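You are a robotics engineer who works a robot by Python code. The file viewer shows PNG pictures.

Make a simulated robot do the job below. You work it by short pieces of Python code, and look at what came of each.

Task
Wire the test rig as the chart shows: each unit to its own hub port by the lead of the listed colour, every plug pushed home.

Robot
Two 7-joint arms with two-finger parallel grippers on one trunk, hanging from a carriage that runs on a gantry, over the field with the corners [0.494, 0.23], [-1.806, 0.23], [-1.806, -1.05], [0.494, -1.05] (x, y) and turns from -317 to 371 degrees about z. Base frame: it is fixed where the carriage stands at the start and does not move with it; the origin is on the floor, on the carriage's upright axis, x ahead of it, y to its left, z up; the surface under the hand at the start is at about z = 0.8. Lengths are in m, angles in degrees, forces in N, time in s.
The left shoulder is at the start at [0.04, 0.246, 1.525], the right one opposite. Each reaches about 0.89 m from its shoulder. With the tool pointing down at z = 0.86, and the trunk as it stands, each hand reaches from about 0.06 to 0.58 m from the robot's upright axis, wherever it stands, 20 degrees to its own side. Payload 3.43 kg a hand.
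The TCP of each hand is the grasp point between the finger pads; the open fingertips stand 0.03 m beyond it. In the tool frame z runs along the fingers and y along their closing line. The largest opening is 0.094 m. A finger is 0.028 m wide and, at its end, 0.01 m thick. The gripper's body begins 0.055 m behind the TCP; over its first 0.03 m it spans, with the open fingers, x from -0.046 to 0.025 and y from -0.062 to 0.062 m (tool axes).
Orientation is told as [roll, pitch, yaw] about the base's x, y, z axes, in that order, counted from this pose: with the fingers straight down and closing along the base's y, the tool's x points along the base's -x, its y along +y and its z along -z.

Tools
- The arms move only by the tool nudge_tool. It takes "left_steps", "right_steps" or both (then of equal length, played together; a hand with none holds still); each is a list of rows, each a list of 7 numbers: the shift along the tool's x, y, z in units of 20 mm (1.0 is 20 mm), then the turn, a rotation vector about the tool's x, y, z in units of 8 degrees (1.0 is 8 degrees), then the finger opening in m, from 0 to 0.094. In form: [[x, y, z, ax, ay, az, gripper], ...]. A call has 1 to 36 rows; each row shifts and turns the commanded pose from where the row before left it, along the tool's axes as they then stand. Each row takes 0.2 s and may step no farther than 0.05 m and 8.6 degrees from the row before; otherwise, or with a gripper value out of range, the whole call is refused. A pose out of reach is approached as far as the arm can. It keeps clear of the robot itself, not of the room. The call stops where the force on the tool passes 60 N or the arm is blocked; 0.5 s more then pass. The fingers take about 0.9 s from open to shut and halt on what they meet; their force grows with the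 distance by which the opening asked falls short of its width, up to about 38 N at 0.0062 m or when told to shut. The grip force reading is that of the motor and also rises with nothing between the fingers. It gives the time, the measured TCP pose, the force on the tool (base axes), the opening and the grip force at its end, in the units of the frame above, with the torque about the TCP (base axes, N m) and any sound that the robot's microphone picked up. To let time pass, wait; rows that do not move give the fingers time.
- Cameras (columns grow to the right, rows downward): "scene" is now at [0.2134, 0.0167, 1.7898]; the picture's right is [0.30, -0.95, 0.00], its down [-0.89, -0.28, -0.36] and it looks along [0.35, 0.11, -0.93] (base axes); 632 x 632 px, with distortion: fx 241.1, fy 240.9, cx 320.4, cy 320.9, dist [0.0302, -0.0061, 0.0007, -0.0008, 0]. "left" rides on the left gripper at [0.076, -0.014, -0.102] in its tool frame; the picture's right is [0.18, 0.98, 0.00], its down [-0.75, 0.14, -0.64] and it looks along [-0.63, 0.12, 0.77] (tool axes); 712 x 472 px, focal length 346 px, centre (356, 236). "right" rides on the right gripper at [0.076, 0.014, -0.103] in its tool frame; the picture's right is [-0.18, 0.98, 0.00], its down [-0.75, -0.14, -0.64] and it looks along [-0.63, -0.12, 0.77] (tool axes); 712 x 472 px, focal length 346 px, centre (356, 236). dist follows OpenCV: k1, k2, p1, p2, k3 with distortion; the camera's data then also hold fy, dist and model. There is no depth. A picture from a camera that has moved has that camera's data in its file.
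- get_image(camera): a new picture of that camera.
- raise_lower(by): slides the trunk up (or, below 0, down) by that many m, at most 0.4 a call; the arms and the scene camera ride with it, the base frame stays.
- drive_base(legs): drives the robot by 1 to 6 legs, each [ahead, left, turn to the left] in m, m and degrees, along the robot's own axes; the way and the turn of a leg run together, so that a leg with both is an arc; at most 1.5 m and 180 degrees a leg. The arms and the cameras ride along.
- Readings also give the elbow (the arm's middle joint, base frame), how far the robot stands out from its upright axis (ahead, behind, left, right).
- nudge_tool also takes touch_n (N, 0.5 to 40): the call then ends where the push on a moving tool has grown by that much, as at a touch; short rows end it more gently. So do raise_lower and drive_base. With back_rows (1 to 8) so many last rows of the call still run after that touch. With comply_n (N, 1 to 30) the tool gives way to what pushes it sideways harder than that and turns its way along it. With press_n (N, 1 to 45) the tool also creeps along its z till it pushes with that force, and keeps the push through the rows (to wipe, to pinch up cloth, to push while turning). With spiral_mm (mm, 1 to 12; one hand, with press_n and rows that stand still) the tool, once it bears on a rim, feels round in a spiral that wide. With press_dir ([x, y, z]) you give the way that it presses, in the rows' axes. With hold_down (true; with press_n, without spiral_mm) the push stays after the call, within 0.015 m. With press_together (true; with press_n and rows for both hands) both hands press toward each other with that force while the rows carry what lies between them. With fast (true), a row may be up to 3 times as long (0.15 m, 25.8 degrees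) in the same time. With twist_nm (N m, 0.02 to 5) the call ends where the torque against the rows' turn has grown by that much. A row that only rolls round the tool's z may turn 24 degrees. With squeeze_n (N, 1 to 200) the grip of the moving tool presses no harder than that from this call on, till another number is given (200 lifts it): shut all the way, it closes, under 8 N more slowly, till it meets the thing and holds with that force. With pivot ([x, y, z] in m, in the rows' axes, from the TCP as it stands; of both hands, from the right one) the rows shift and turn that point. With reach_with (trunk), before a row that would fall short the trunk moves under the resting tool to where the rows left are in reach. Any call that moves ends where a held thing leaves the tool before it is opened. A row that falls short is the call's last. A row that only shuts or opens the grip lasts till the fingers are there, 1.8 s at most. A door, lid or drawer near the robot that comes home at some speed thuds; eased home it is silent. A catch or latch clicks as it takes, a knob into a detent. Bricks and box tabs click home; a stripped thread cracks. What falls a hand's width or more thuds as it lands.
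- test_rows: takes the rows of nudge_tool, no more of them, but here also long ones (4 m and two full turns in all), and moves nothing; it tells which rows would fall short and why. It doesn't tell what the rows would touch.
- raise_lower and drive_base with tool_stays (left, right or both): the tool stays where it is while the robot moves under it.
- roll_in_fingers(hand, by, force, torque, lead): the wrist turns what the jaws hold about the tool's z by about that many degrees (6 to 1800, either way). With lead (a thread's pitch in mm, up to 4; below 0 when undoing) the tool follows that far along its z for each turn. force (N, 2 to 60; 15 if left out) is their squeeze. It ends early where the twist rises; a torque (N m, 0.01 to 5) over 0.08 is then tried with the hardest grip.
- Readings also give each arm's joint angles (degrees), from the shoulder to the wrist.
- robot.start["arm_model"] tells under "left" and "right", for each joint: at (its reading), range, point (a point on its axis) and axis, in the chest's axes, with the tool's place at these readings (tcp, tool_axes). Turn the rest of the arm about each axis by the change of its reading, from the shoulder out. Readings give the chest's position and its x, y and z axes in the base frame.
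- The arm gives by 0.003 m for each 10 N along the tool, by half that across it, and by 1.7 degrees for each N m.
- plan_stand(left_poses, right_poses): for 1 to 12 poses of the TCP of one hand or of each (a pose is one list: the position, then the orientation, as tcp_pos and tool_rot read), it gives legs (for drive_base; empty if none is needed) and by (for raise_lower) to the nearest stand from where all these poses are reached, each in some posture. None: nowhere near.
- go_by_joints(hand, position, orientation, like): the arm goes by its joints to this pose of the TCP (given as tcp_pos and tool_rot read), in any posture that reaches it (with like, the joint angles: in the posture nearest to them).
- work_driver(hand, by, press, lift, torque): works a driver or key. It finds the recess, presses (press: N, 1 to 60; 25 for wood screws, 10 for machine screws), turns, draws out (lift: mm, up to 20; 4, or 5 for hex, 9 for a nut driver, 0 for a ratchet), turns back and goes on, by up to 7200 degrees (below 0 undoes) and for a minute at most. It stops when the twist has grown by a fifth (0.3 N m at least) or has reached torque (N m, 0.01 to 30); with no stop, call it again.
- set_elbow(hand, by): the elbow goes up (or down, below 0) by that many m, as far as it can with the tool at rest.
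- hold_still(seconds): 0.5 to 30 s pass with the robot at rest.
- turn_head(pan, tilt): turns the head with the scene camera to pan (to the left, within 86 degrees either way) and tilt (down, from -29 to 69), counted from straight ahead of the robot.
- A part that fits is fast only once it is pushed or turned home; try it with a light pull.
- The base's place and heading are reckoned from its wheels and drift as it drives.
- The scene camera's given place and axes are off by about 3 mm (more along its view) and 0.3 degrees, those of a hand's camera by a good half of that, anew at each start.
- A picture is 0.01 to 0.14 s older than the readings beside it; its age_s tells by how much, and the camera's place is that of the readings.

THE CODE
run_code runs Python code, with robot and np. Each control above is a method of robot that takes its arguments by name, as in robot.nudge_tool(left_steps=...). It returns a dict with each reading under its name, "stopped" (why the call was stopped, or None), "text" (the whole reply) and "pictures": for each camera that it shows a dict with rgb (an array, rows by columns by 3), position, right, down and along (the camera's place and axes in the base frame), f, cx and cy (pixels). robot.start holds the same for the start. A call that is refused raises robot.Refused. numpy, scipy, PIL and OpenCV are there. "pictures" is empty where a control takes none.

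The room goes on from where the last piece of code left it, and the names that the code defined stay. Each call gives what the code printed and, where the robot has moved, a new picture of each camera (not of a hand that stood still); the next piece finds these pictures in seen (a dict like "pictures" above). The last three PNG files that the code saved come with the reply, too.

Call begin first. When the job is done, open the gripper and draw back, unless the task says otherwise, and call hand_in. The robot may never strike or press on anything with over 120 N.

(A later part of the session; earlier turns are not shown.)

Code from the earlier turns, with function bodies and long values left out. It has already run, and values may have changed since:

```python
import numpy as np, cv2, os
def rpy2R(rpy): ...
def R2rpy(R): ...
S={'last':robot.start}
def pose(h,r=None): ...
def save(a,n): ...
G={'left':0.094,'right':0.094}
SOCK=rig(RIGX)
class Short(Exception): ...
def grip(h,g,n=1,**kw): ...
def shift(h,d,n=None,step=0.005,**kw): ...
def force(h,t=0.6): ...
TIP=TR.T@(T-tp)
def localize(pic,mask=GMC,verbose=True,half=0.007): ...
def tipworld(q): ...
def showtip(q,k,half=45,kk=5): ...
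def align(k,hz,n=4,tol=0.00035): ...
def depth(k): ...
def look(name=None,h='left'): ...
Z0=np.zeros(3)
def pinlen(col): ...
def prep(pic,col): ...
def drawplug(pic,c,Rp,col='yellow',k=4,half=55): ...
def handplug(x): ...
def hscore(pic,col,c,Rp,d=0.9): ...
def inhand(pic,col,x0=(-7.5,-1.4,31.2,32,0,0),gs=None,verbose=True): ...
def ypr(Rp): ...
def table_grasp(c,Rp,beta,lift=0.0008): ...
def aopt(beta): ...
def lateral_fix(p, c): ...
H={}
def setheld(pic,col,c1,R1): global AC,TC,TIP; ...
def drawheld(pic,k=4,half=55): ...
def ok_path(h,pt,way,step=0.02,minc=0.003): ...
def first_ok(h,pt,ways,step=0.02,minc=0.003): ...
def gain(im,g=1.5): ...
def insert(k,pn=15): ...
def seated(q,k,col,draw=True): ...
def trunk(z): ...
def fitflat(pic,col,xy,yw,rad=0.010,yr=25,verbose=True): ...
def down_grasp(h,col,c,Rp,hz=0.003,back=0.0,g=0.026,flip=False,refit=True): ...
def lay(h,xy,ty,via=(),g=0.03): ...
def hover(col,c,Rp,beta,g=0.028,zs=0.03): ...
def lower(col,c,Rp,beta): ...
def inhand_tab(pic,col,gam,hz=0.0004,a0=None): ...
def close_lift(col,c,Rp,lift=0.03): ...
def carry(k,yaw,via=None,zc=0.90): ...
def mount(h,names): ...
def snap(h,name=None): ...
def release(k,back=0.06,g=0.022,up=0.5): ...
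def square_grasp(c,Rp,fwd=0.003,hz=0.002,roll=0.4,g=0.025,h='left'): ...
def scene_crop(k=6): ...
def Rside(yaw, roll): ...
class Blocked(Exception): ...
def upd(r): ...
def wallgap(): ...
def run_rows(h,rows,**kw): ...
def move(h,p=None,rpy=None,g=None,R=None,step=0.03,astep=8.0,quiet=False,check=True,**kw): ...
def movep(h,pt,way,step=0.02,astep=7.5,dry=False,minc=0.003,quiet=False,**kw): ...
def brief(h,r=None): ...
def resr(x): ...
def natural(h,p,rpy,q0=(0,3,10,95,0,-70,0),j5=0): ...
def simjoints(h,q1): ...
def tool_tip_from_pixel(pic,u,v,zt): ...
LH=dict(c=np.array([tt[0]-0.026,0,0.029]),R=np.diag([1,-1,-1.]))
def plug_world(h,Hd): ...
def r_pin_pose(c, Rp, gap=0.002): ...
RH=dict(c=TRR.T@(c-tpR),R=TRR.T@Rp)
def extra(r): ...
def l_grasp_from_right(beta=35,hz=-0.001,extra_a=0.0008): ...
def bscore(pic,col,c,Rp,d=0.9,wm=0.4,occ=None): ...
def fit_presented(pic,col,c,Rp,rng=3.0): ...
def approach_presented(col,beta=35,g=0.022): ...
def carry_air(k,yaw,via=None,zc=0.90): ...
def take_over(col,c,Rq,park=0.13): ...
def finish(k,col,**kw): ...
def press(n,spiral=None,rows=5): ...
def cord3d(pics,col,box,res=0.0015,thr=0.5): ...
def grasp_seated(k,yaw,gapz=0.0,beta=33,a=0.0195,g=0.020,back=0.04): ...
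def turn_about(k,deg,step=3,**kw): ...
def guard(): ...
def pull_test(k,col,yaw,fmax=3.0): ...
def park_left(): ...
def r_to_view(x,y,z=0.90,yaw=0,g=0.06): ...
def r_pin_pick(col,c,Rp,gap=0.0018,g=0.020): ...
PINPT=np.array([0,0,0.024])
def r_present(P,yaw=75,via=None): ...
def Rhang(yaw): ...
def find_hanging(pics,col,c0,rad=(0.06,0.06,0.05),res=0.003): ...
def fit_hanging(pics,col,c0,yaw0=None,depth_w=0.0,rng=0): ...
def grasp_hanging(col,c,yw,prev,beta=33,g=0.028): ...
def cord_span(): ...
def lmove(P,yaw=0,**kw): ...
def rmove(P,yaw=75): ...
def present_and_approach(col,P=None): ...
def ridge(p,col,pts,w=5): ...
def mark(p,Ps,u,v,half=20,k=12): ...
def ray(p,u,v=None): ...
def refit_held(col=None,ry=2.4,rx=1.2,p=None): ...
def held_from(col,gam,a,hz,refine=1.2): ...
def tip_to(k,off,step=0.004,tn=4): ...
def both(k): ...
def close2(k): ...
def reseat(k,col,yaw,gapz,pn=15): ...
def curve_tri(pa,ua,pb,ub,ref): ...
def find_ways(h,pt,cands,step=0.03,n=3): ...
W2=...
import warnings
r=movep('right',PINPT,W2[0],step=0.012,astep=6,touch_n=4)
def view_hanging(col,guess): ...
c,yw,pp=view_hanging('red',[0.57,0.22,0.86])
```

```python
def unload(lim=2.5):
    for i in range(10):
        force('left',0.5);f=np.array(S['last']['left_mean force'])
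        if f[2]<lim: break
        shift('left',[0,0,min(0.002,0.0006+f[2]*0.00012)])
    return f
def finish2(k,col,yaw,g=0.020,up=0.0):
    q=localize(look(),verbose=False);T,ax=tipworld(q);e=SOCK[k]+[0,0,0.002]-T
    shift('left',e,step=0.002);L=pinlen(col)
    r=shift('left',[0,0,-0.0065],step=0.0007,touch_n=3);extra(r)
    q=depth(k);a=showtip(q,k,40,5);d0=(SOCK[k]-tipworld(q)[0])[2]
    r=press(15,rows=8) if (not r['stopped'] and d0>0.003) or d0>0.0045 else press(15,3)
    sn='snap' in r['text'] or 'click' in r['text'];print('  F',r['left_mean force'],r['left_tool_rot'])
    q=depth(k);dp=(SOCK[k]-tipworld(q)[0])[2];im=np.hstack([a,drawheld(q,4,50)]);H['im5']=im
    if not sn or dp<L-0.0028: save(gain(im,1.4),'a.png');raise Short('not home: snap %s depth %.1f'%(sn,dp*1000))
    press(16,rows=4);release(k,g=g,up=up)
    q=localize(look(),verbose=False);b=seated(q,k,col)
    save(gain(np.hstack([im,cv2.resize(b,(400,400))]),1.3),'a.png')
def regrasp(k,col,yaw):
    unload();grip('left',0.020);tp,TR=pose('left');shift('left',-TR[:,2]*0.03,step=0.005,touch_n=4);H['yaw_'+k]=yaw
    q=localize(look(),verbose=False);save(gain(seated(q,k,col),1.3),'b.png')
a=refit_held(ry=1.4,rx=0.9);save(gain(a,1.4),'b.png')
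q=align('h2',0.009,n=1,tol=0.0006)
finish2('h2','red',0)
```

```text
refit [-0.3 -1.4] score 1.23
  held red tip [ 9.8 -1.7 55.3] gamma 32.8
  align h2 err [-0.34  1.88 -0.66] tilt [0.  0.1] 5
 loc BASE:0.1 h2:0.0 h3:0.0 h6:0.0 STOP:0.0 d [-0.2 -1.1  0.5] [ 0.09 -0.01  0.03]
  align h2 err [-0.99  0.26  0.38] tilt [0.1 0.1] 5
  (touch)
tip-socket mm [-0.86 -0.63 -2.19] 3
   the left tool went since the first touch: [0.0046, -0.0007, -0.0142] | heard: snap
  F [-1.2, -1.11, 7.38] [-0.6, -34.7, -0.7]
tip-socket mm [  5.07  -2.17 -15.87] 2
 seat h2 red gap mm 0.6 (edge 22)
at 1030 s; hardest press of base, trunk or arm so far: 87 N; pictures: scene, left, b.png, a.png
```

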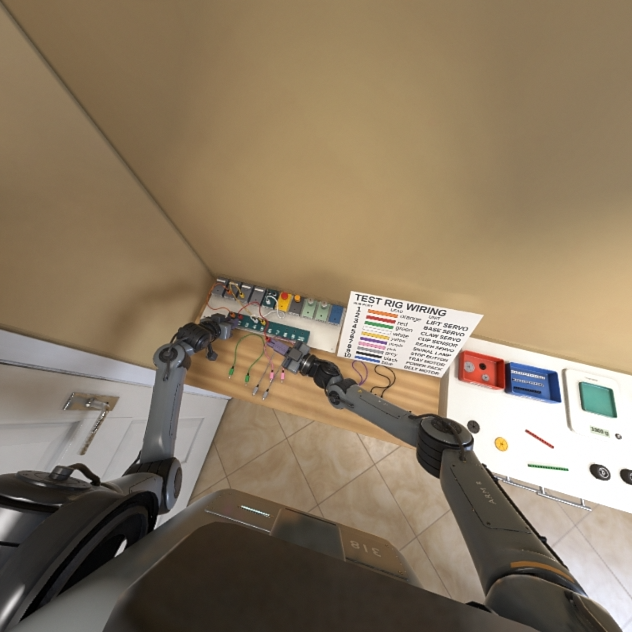

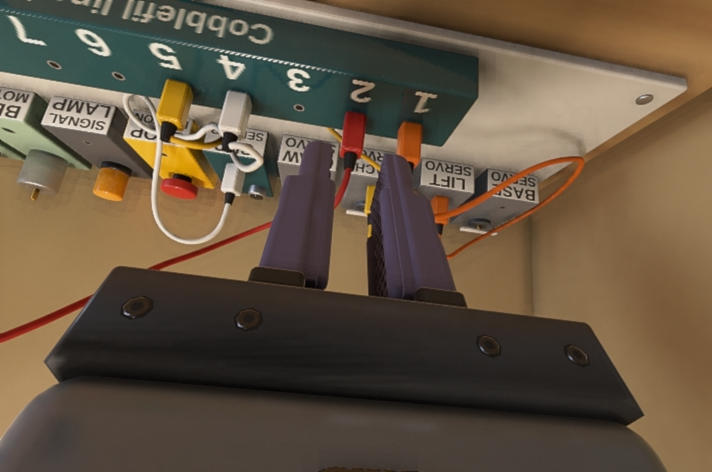

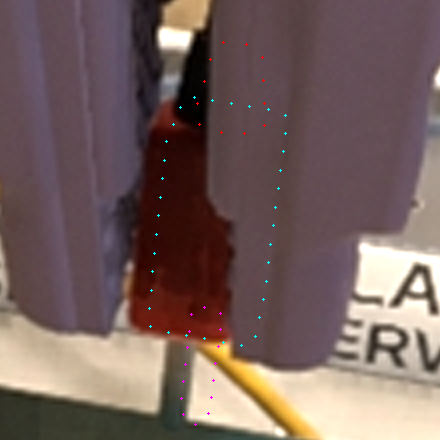

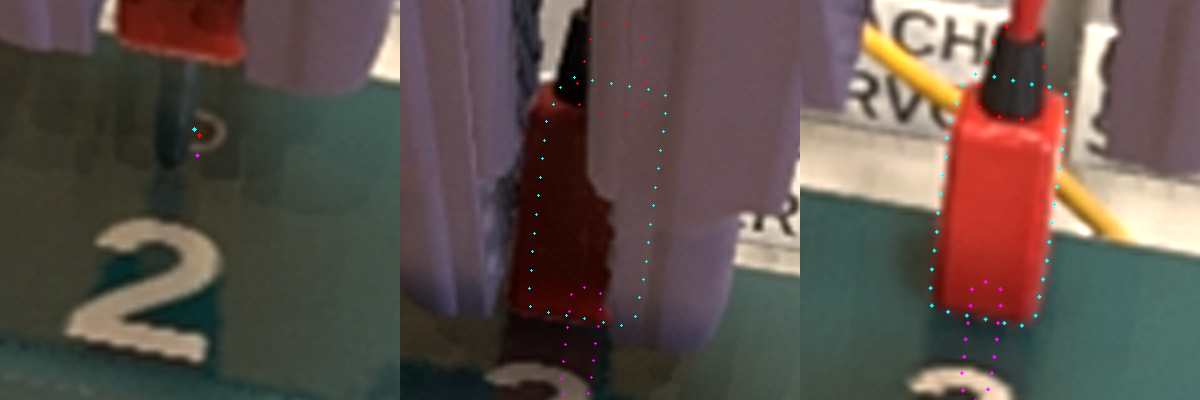

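```python
c,Rq=present_and_approach('red',[0.57,0.24,0.94])
```

```text
path 0 ok
L [0.5322, 0.2493, 1.0158] [-0.1, -34.9, -15.0] F [-0.2, 0.3, -0.5] gap 0.0217 J [-29, -2, 16, 128, -45, -59, 19] wall 0.26
  presented fit [ 1.1 -0.8  0.5 -1.9 -0.1] score 0.90
  in tool: centre [-4.7 -0.6 63.2] gamma 34.8 side 0.3 corner A: a=44.5 hz=17.3
  presented fit [ 0.4  1.7  0.6 -0.7  0.2] score 0.91
  in tool: centre [-4.6 -0.2 47.7] gamma 35.0 side 0.1 corner A: a=31.9 hz=8.4
  presented fit [-0.8 -0.8  0.8 -0.3 -0.3] score 0.93
  in tool: centre [-4.5  0.7 32.8] gamma 34.9 side 0.3 corner A: a=19.7 hz=-0.2
  residual mm [-0.2  0.5  1. ]
at 1051 s; hardest press of base, trunk or arm so far: 87 N; pictures: scene, right, left, a.png
```

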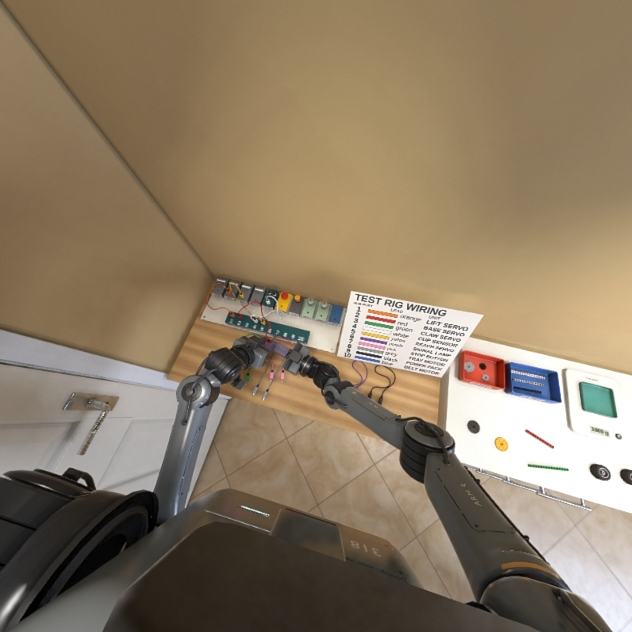

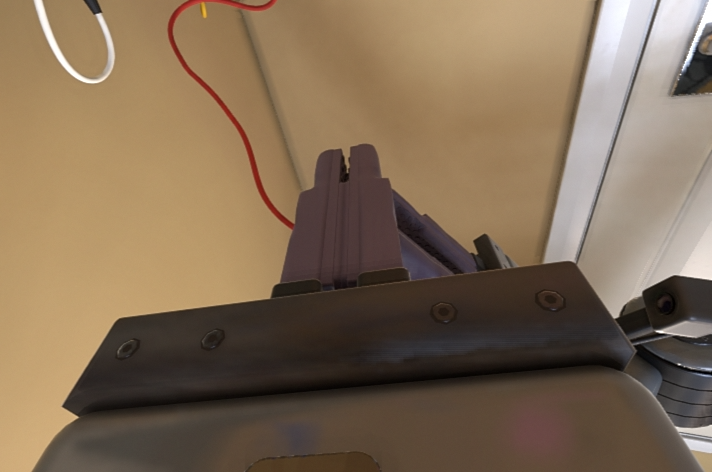

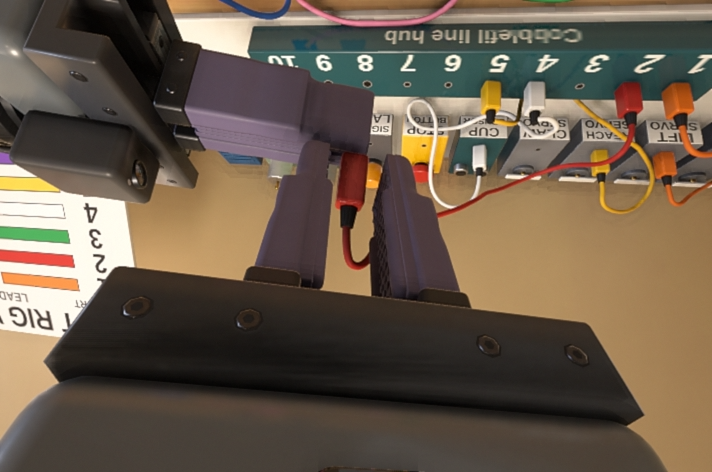

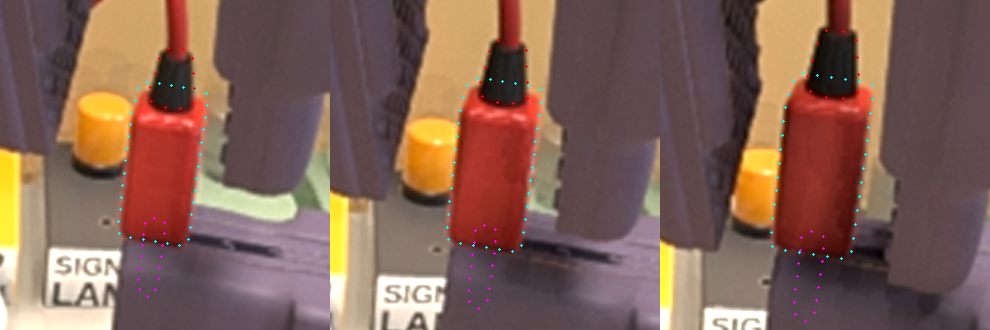

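```python
grip('left',0,squeeze_n=10);g=S['last']['left_finger_gap'];print(g)
assert 0.0105<g<0.0125
take_over('red',c,Rq);save(gain(H['im3'],1.3),'a.png')
s=SOCK['BASE']
for yw in(15,22,30):
    RI=rpy2R([0,-H['gam'],yw])
    print(yw,ok_path('left',TIP,[(np.array([0.66,0.38,0.94]),rpy2R([0,-H['gam'],10])),(np.r_[s[:2],0.925],RI),(s+[0,0,-0.016],RI)],0.02,-0.05))
```

```text
0.0112
L [0.5501, 0.2442, 0.9895] [-0.1, -34.8, -15.0] F [-0.2, 0.1, -0.5] gap 0.0106 J [-28, 0, 11, 122, -35, -57, 12] wall 0.28
  refine [-0.2 -0.2] score 1.01
  held red tip [10.2  0.1 54. ] gamma 34.9
15 (True, 'every row is in reach')
22 (True, 'every row is in reach')
30 (True, 'every row is in reach')
at 1059 s; hardest press of base, trunk or arm so far: 87 N; pictures: scene, right, left, a.png
```

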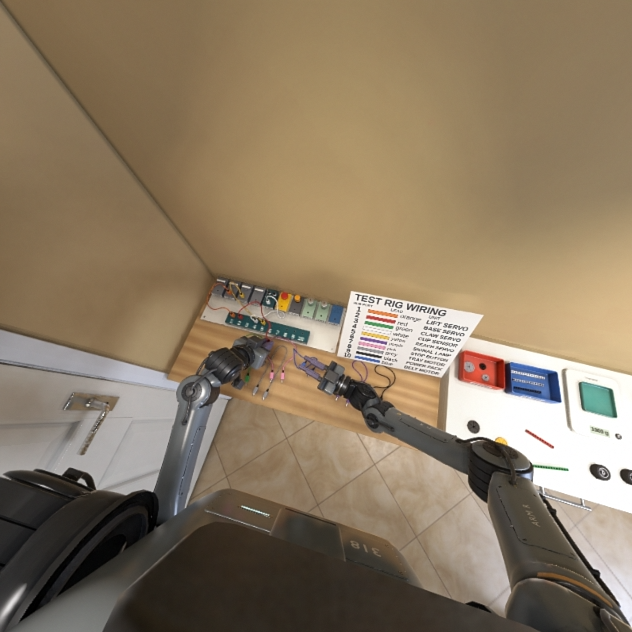

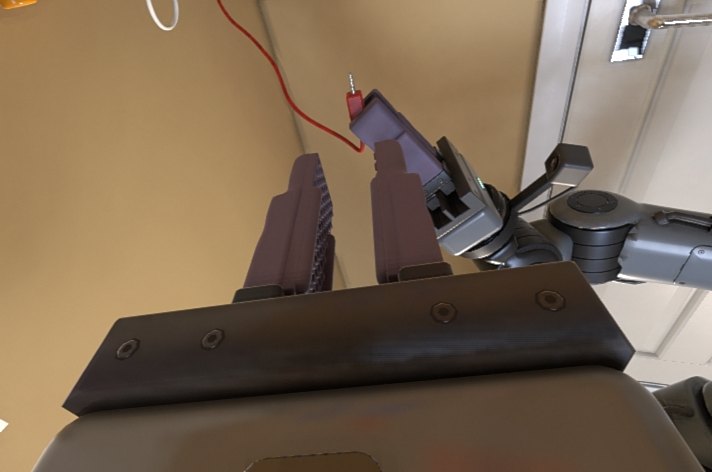

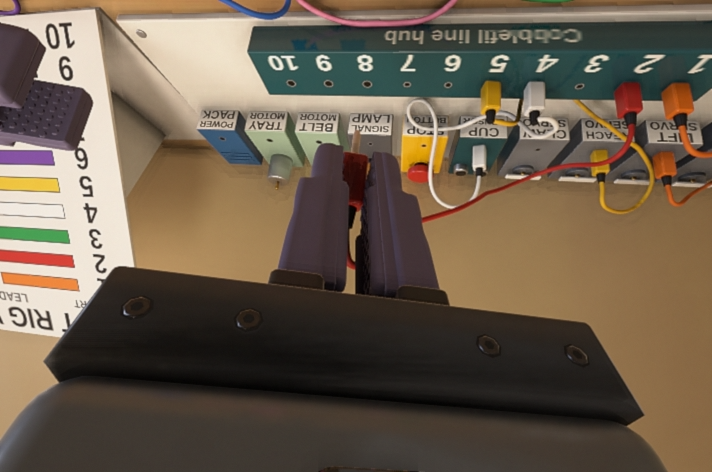

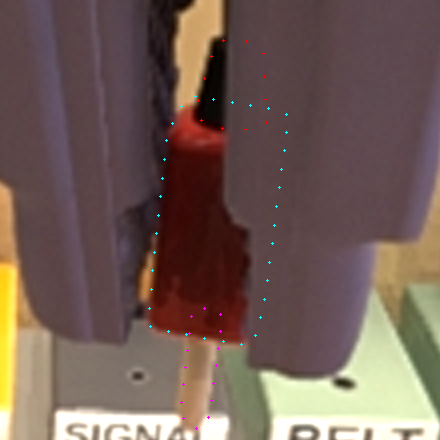

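```python
def side_check():
    pr=look(h='right');tp,TR=pose('left');return drawplug(pr,tp+TR@H['ct'],TR@H['Rt'],H['col'],5,44)
sa=side_check()
lmove([0.62,0.36,0.95],10)
q=carry_air('BASE',22,via=(0.69,0.47),zc=0.925);print(wallgap())
save(gain(np.hstack([sa,H['im4']]),1.3),'a.png')
```

```text
path 0 ok
L [0.7363, 0.5504, 0.9003] [0.0, -34.8, 22.3] F [0.0, 0.6, 0.0] gap 0.0106 J [13, 16, 23, 60, -14, -43, 11] wall 0.05
  align BASE err [ 0.   -0.91 -5.49] tilt [-0.2 -0. ] 1
  align BASE err [0.78 0.94 0.  ] tilt [-0.1  0. ] 1
 loc BASE:0.0 d [-0.1  0.3  0.1] [0.01 0.   0.  ]
  align BASE err [-0.96 -0.85  0.82] tilt [-0.2 -0. ] 1
0.04760000000000009
at 1084 s; hardest press of base, trunk or arm so far: 87 N; pictures: scene, left, a.png
```

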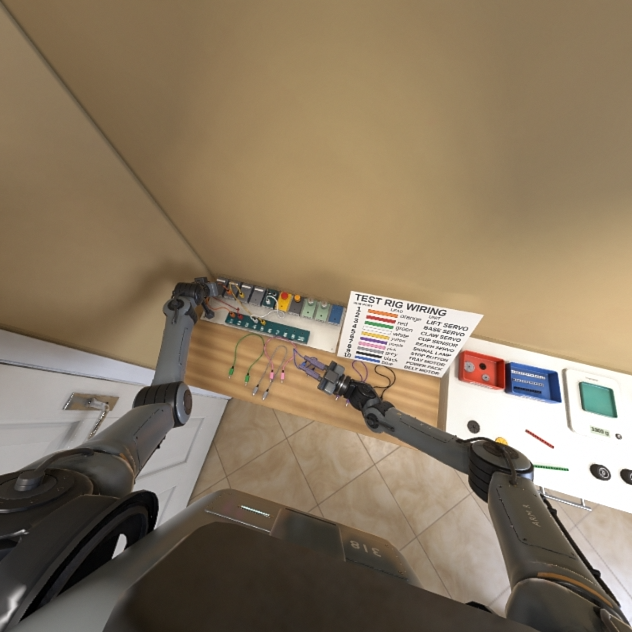

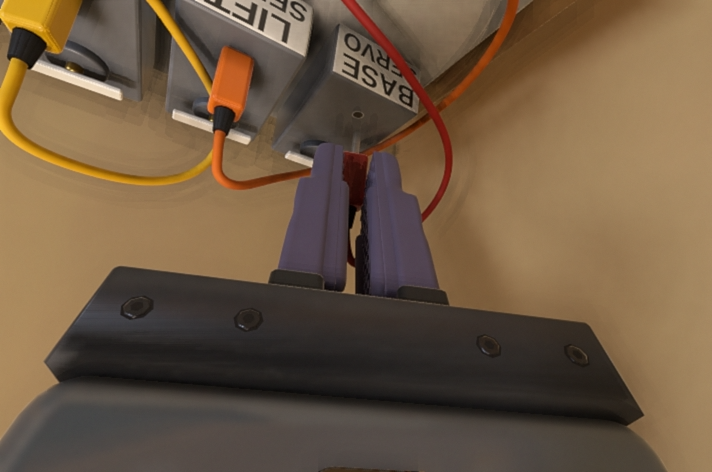

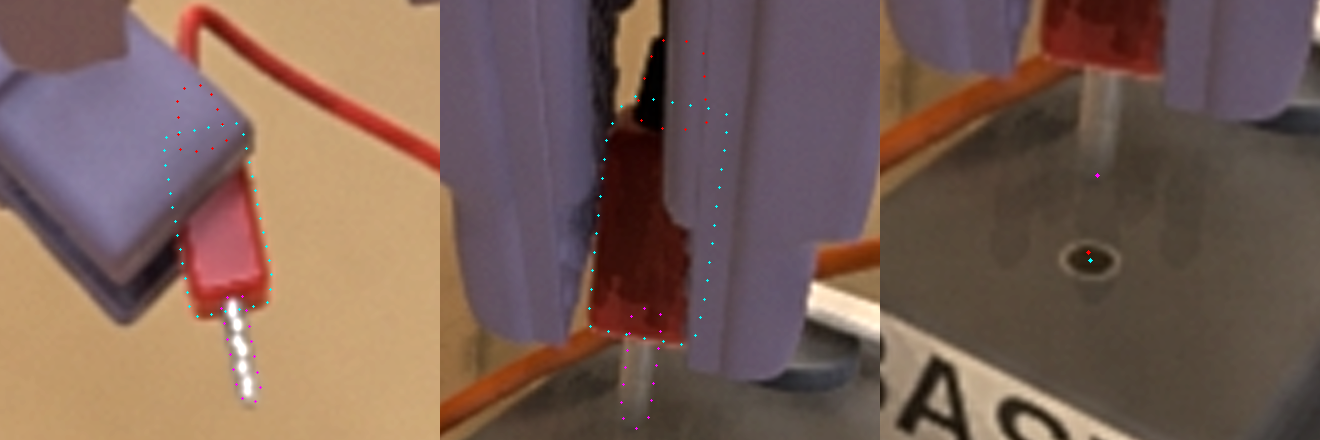

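```python
finish2('BASE','red',22,up=0.4)
```

```text
tip-socket mm [-0.1   1.21 -2.79] 0
   the left tool went since the first touch: [-0.0005, 0.0, -0.0059] | heard: snap
  F [0.64, -0.85, 6.22] [-0.2, -35.8, 22.1]
tip-socket mm [  2.23  -0.64 -15.  ] 0
 seat BASE red gap mm -1.2 (edge 16)
at 1098 s; hardest press of base, trunk or arm so far: 87 N; pictures: scene, left, a.png
```

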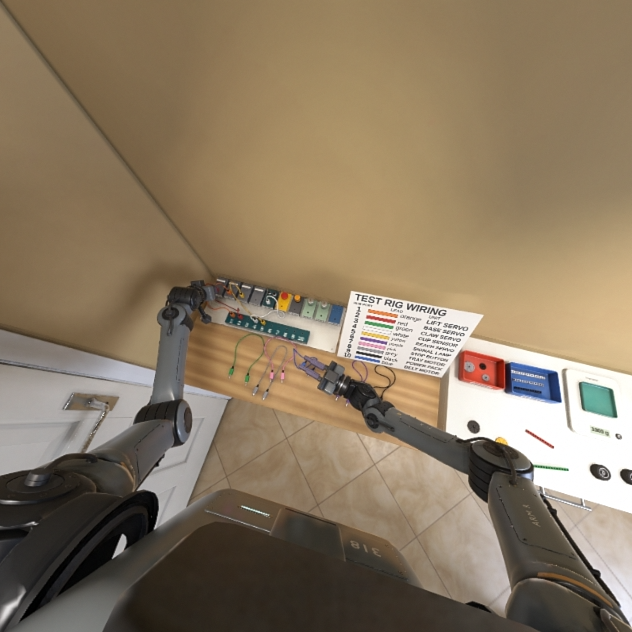

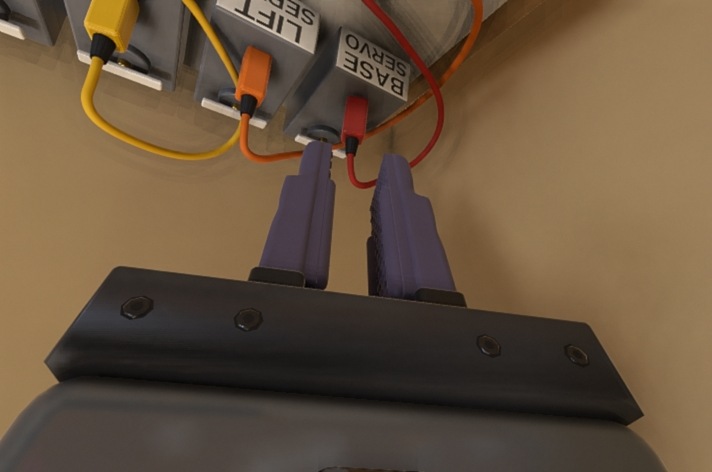

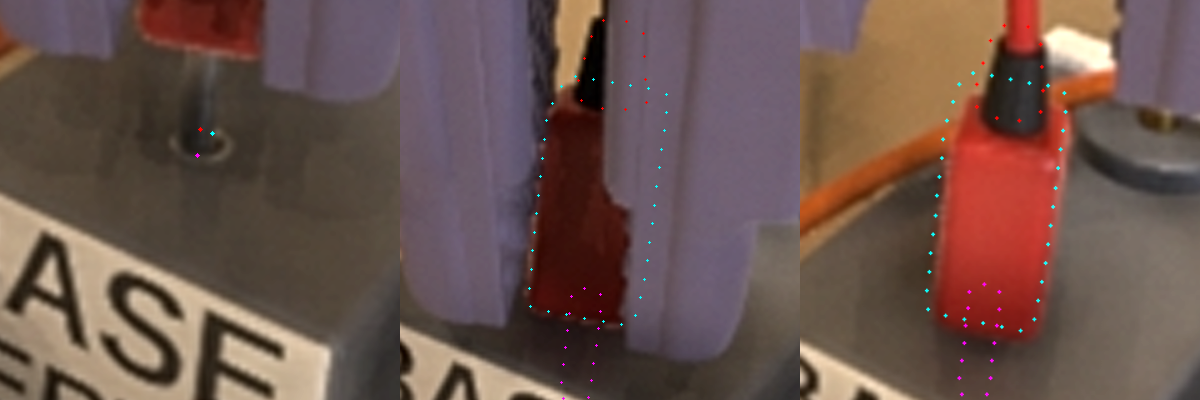

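```python
tp,TR=pose('left');movep('left',Z0,[(tp+[-0.03,-0.03,0.04],TR),(np.array([0.60,0.42,0.98]),rpy2R([0,-25,5]))],touch_n=5)
grip('left',0.07);qa=localize(look())
w=first_ok('left',Z0,[[(np.array([0.50,0.38,0.95]),rpy2R([0,-15,0])),(np.array([0.445,0.355,0.90]),rpy2R([0,0,0]))]]);movep('left',Z0,w,touch_n=5)
p=look();c,Rp=fitflat(p,'green',(0.46,0.335),180,rad=0.015);c2,Rp2=fitflat(p,'green',(0.47,0.39),180,rad=0.015)
save(gain(qa['rgb'][::-1,::-1],1.2),'b.png');save(gain(np.hstack([drawplug(p,c,Rp,'green',3,60),drawplug(p,c2,Rp2,'green',3,60)]),1.2),'a.png')
```

```text
L [0.5986, 0.4213, 0.9802] [0.1, -25.1, 5.0] F [1.6, -0.3, -0.1] gap 0.0198 J [-4, -4, 40, 106, -51, -73, 17] wall 0.16
 loc h3:0.1 h6:0.1 d [-0.3 -0.   2.1] [ 0.02 -0.   -0.15]
  path 0 ok
L [0.4464, 0.3557, 0.902] [-0.1, -0.2, 0.0] F [-0.3, 0.6, 0.6] gap 0.0703 J [-17, -9, 36, 108, -61, -86, 24] wall 0.20
  green flat at [0.4499 0.3172] yaw -170.3 score 0.99
  green flat at [0.4594 0.3836] yaw -176.7 score 1.18
at 1118 s; hardest press of base, trunk or arm so far: 87 N; pictures: scene, left, b.png, a.png
```

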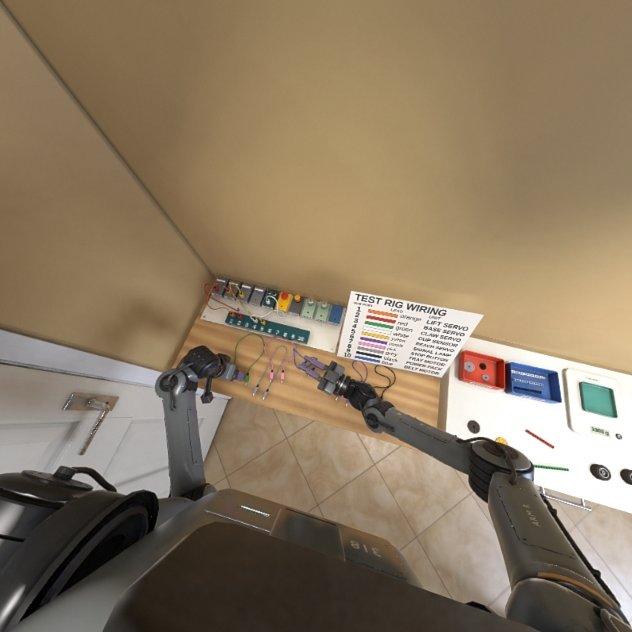

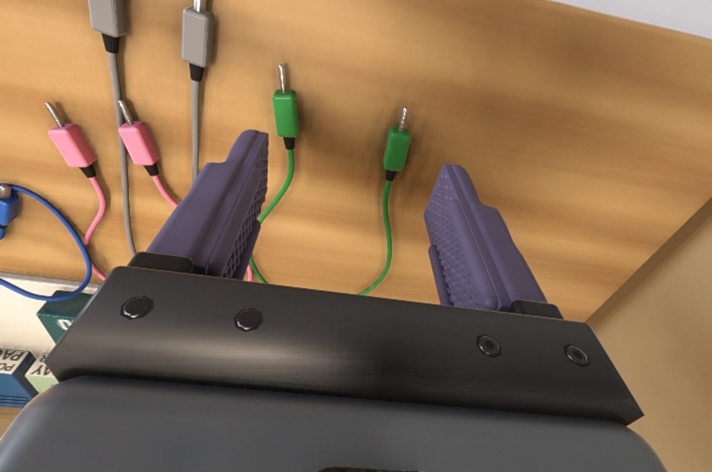

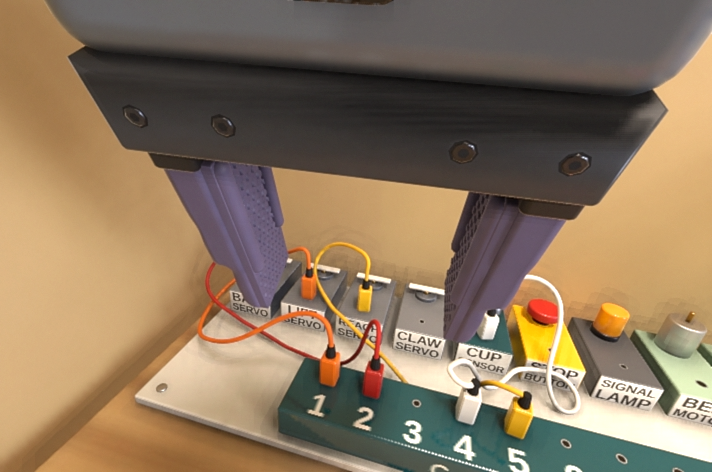

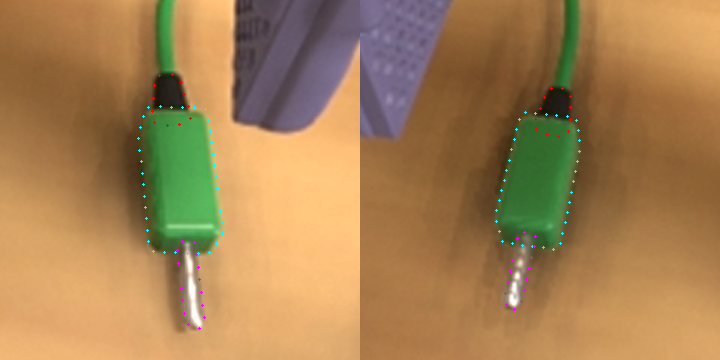

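```python
w=[(np.r_[c[:2]+[0.003,0],0.875],rpy2R([0,0,9]))];G['left']=0.04;movep('left',Z0,w,touch_n=5)
p=look();c,Rp=fitflat(p,'green',c[:2],ypr(Rp)[0],rad=0.005,yr=10)
square_grasp(c,Rp,fwd=-0.0025);save(gain(H['im'],1.3),'a.png');cG,RG=c,Rp
```

```text
L [0.4509, 0.3172, 0.8722] [0.1, 0.1, 8.8] F [0.9, 0.2, -0.1] gap 0.0402 J [-23, 0, 19, 105, -46, -80, 37] wall 0.23
  green flat at [0.4518 0.3169] yaw -170.3 score 1.18
L [0.4554, 0.3182, 0.8331] [0.1, 0.0, 9.8] F [-0.7, -0.6, -0.3] gap 0.0111 J [-22, 7, 11, 97, -38, -73, 39] wall 0.23
at 1128 s; hardest press of base, trunk or arm so far: 87 N; pictures: scene, left, a.png
```

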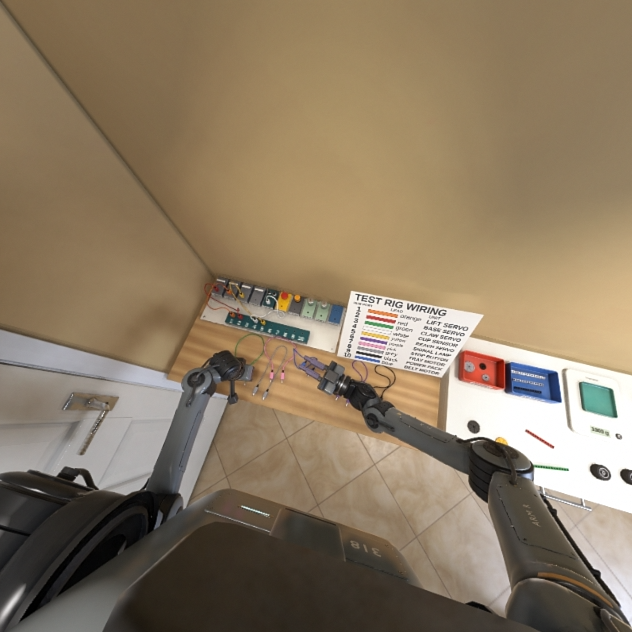

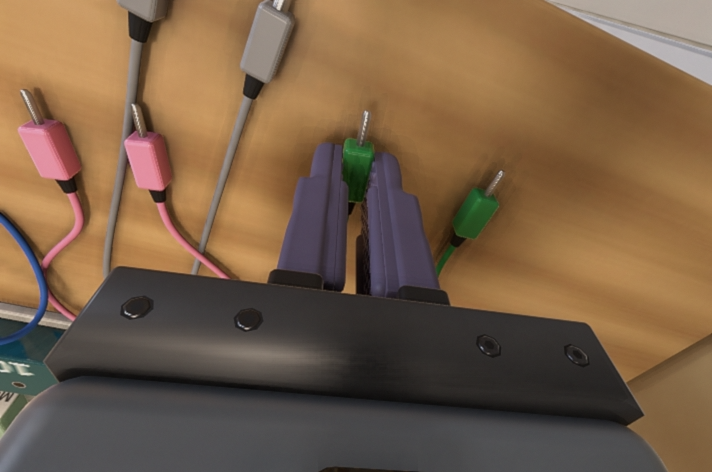

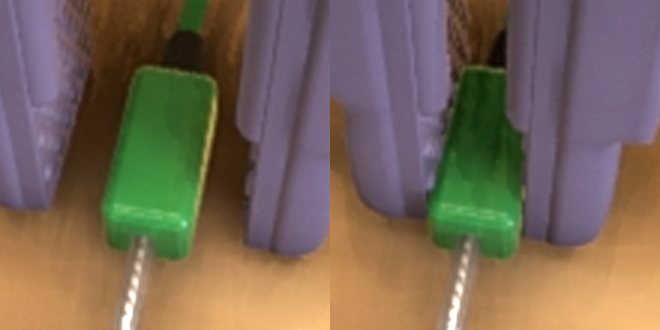

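```python
print(LH)
def fit_LH(col,c0):
    p=look();prep(p,col);tp,TR=p['tcp'];Rt=np.diag([1,-1,-1.])
    sc={(a,b):hscore(p,col,tp+TR@(c0+np.array([a,0,b])/1000),TR@Rt,1.0)-0.02*a*a-0.1*b*b for a in np.arange(-3,3.01,0.25) for b in np.arange(-1.5,1.51,0.5)}
    x=max(sc,key=sc.get);LH.update(c=c0+np.array([x[0],0,x[1]])/1000,R=Rt);print(' LH',np.round(LH['c']*1000,1),'%.2f'%sc[x]);return drawplug(p,*plug_world('left',LH),col,4,50)
shift('left',[0,0,0.04],step=0.01)
a=fit_LH('green',np.array([0.003,0,0.0262]))
movep('left',Z0,first_ok('left',Z0,[[(np.array([0.55,0.285,0.945]),rpy2R([0,0,-15]))]]),touch_n=5)
tp,TR=pose('left');c,Rp=plug_world('left',LH);gpR,RR=r_pin_pose(c+[0,-0.04,0],Rp);print(np.round(gpR,3),np.round(R2rpy(RR)))
G['right']=0.024
w=first_ok('right',Z0,[[(gpR-RR[:,2]*0.06,RR),(gpR,RR)],[(gpR-RR[:,2]*0.09+[0.02,0,0],Rside(75,45)),(gpR-RR[:,2]*0.05,RR),(gpR,RR)]])
movep('right',Z0,w,touch_n=4)
pr=look(h='right');pl=look();c,Rp=plug_world('left',LH)
save(gain(np.hstack([a,drawplug(pr,c,Rp,'green',4,50),drawplug(pl,c,Rp,'green',4,50)]),1.2),'a.png')
```

```text
{'c': array([0.00221401, 0.        , 0.02990209]), 'R': array([[ 1.,  0.,  0.],
       [ 0., -1.,  0.],
       [ 0.,  0., -1.]])}
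 LH [ 4.5  0.  26.2] 1.50
  path 0 ok
L [0.551, 0.2832, 0.9439] [0.0, 0.0, -15.0] F [0.3, -0.2, 0.4] gap 0.0111 J [-4, -11, 25, 103, -59, -100, 18] wall 0.26
[0.514 0.23  0.918] [ 90.   0. -15.]
  path 0 ok
R [0.5159, 0.2306, 0.9173] [90.0, -0.2, -14.8] F [0.4, 0.6, -0.2] gap 0.0239 J [18, -1, -78, 48, 2, 36, 108] wall 0.26
at 1143 s; hardest press of base, trunk or arm so far: 87 N; pictures: scene, right, left, a.png
```

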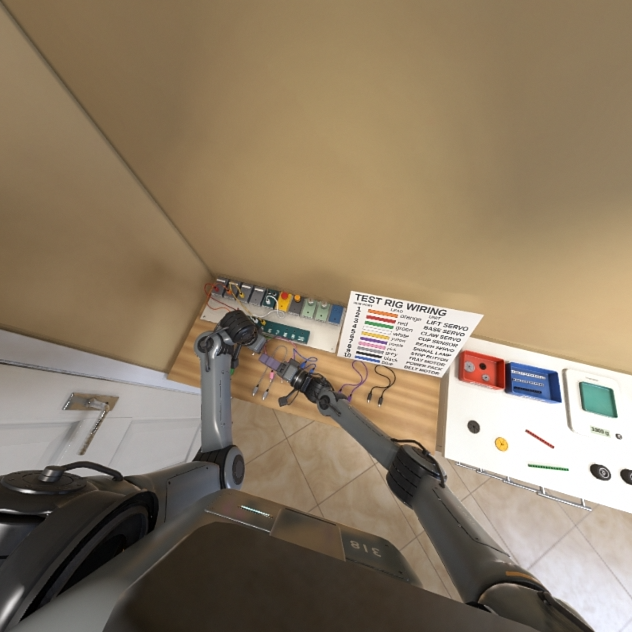

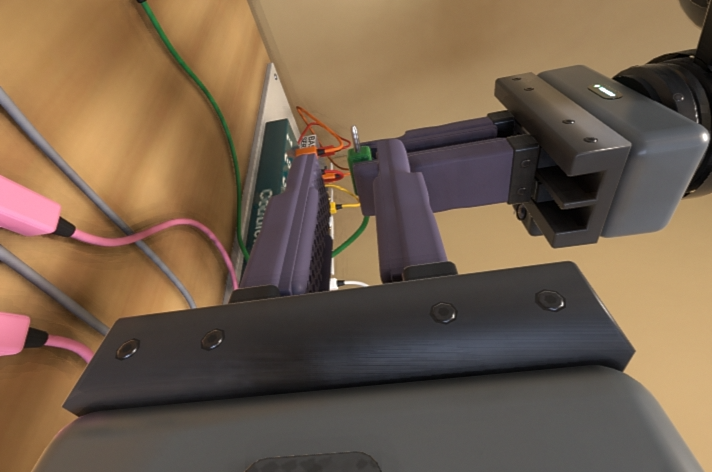

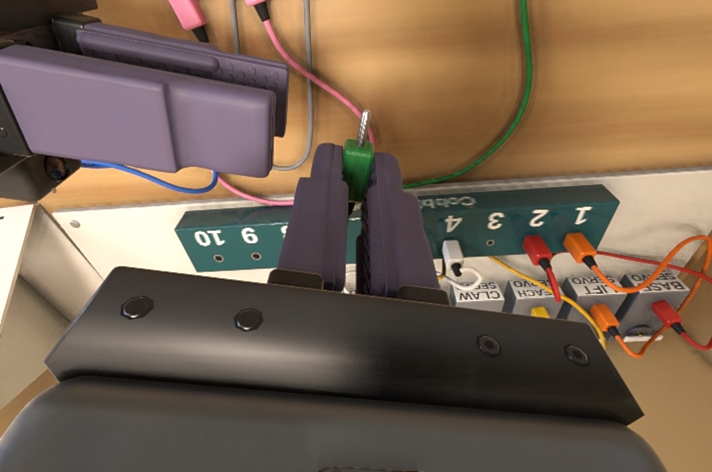

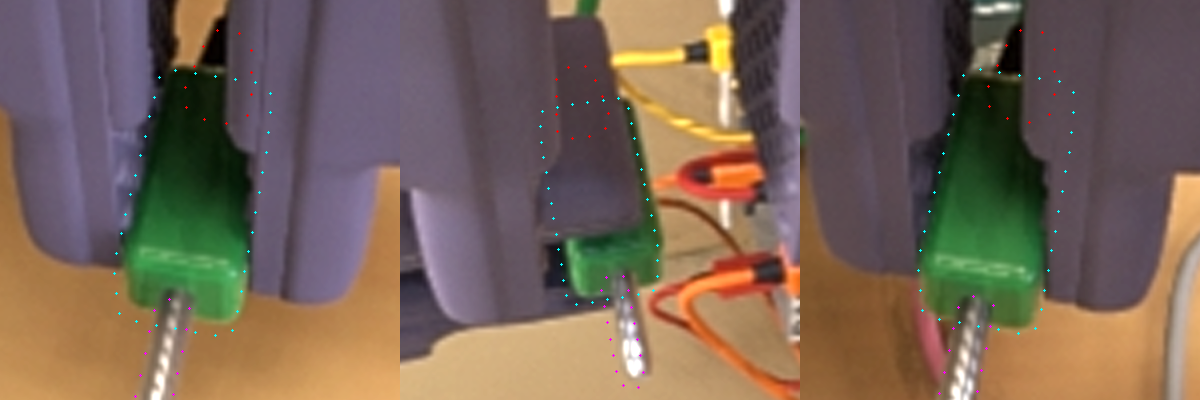

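```python
LH['c'][0]=0.0035
for frac in(0.6,1.0,1.0):
    c,Rp=plug_world('left',LH);g_,R_=r_pin_pose(c,Rp);e=pose('right')[0]-g_
    if np.linalg.norm(e)<0.0012: break
    r=shift('left',e*frac,step=0.003,touch_n=3);print(np.round(e*1000,1),r['stopped'])
pr=look(h='right');pl=look();c,Rp=plug_world('left',LH);tp,TR=pose('right');print(np.round(TR.T@(c-tp)*1000,1))
save(gain(np.hstack([drawplug(pr,c,Rp,'green',4,60),drawplug(pl,c,Rp,'green',4,60)]),1.3),'a.png')
```

```text
(touch)
[  0.1 -40.8  -1. ] stopped in row 8 (left hand): the force on the tool changed by as much as was asked (hand on the other arm); the commanded pose now lies on the row's line, as far along as the tool got
  (touch)
[  1.2 -24.5  -1.1] stopped in row 2 (left hand): the force on the tool changed by as much as was asked (hand on the other arm); the commanded pose now lies on the row's line, as far along as the tool got
  (touch)
[ -0.8 -25.8  -3.1] stopped in row 2 (left hand): the force on the tool changed by as much as was asked (hand on the other arm); the commanded pose now lies on the row's line, as far along as the tool got
[-23.3   1.   46.7]
at 1148 s; hardest press of base, trunk or arm so far: 87 N; pictures: scene, left, a.png
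```

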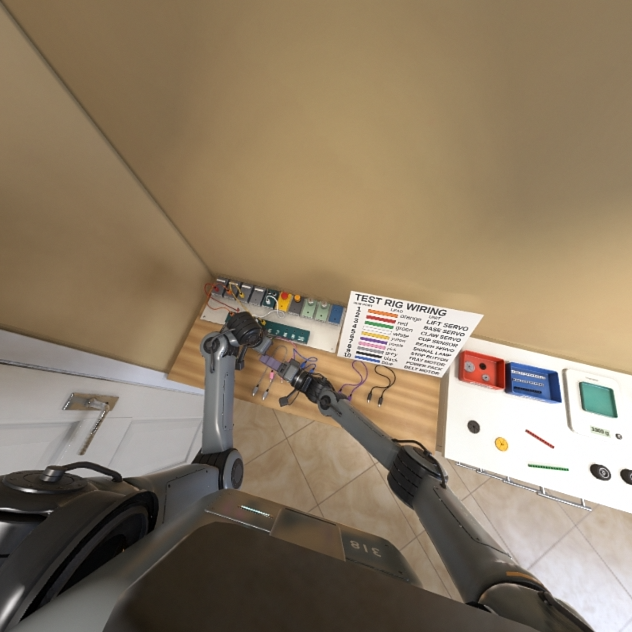

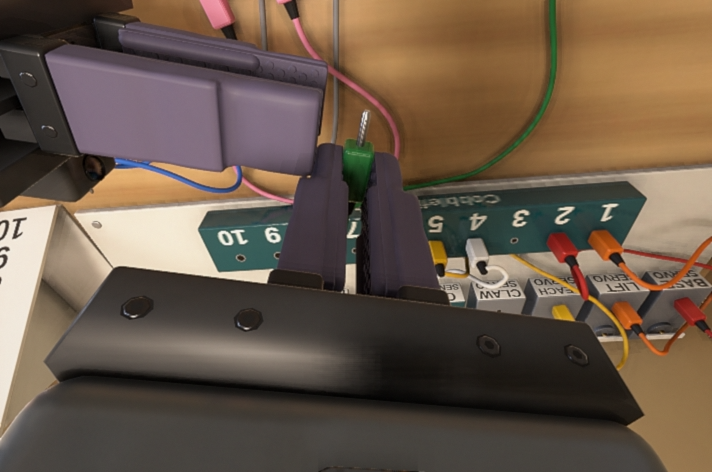

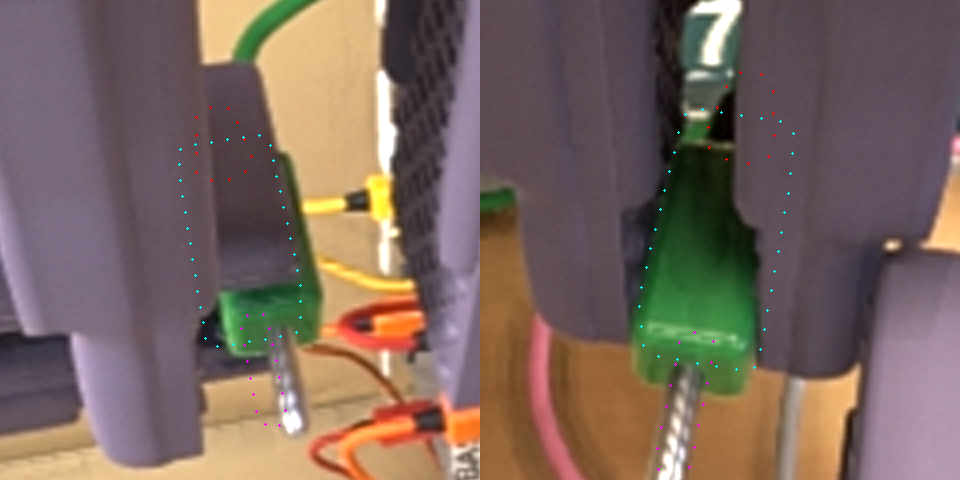

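```python
tpR,TRR=pose('right')
shift('left',TRR[:,2]*0.006,step=0.003)
def ctR():
    upd(robot.hold_still(seconds=0.5));tpR,TRR=pose('right');c,Rp=plug_world('left',LH);ct=TRR.T@(c-tpR);print('  in R',np.round(ct*1000,1));return ct,TRR
ct,TRR=ctR();shift('left',TRR@[-0.0295-ct[0],-ct[1]+0.001,0],step=0.003,touch_n=3)
ct,TRR=ctR();r=shift('left',TRR@[-0.029-ct[0],0,0.036-ct[2]],step=0.003,touch_n=3);print(r['stopped'])
if not r['stopped']:
    ct,TRR=ctR();r=shift('left',TRR@[-0.0285-ct[0],0,0.022-ct[2]],step=0.003,touch_n=3);print(r['stopped'])
ct,TRR=ctR()
pr=look(h='right');pl=look();c,Rp=plug_world('left',LH)
save(gain(np.hstack([drawplug(pr,c,Rp,'green',4,60),drawplug(pl,c,Rp,'green',4,60)]),1.3),'a.png')
```

```text
in R [-20.    2.5  53. ]
  in R [-29.7   1.4  50. ]
None
  in R [-30.7   2.   39.3]
None
  in R [-29.2   1.4  19.1]
at 1157 s; hardest press of base, trunk or arm so far: 87 N; pictures: scene, left, a.png
```

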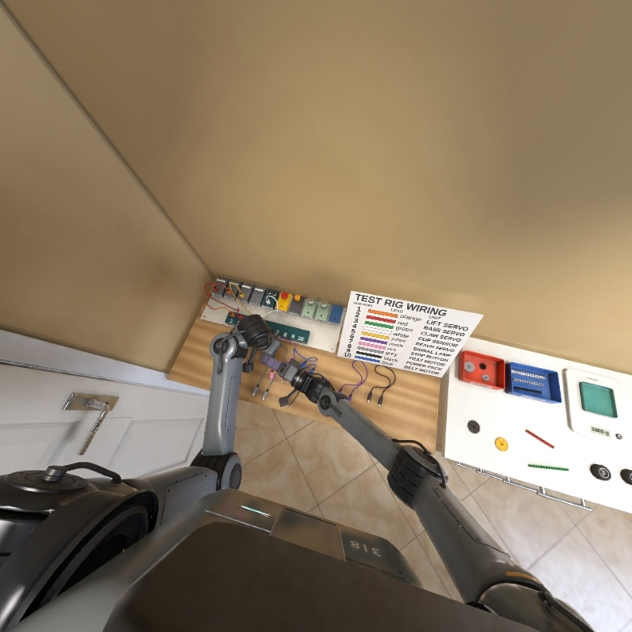

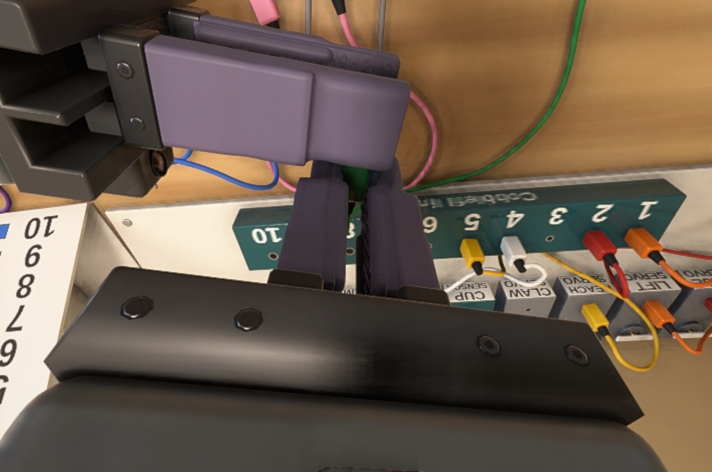

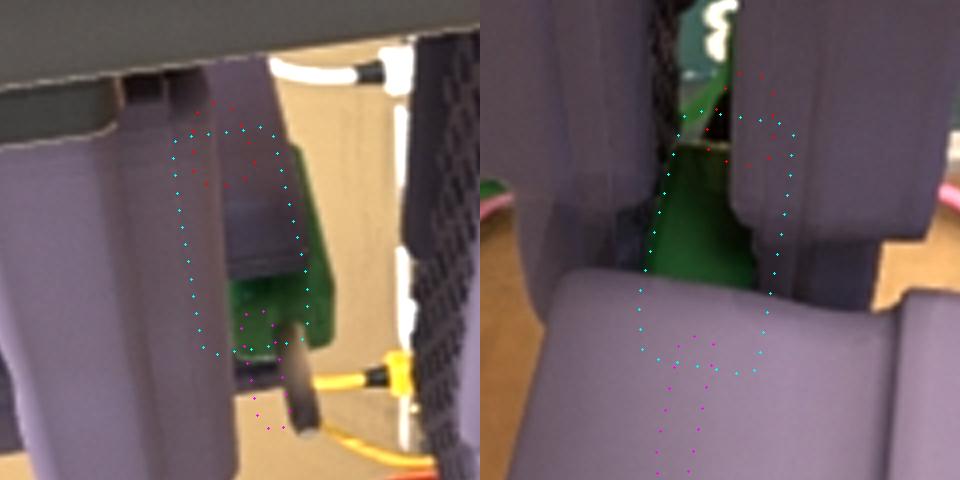

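```python
r=shift('left',TRR@[0.0003,0.0018,0.003],step=0.001,touch_n=3);ct,TRR=ctR()
pr=look(h='right');c,Rp=plug_world('left',LH);a=drawplug(pr,c,Rp,'green',4,60)
grip('right',0.0,squeeze_n=200);brief('right');brief('left')
assert 0.001<S['last']['right_finger_gap']<0.004
ct,TRR=ctR();RH.update(c=np.array([ct[0]+0.0005,0,ct[2]]),R=np.diag([1,-1,-1.]))
c,Rp=plug_world('left',LH);print(np.round(TRR.T@Rp,2))
grip('left',0.03);shift('left',[0,0,0.03],step=0.006,touch_n=4)
pl=look();c,Rp=plug_world('right',RH)
save(gain(np.hstack([a,drawplug(pl,c,Rp,'green',4,60)]),1.3),'a.png')
```

```text
in R [-27.8   2.9  23.1]
R [0.5166, 0.2282, 0.9184] [90.3, -0.3, -14.7] F [-0.5, 0.8, 3.9] gap 0.0019 J [18, -1, -78, 49, 2, 36, 108] wall 0.29
L [0.5496, 0.2421, 0.9455] [-0.1, -0.1, -15.4] F [0.4, 0.0, -3.9] gap 0.0111 J [-6, -10, 17, 104, -57, -99, 23] wall 0.29
  in R [-25.1   0.7  21.8]
[[ 1.    0.01 -0.01]
 [ 0.01  0.01  1.  ]
 [ 0.01 -1.    0.01]]
at 1164 s; hardest press of base, trunk or arm so far: 87 N; pictures: scene, right, left, a.png
```

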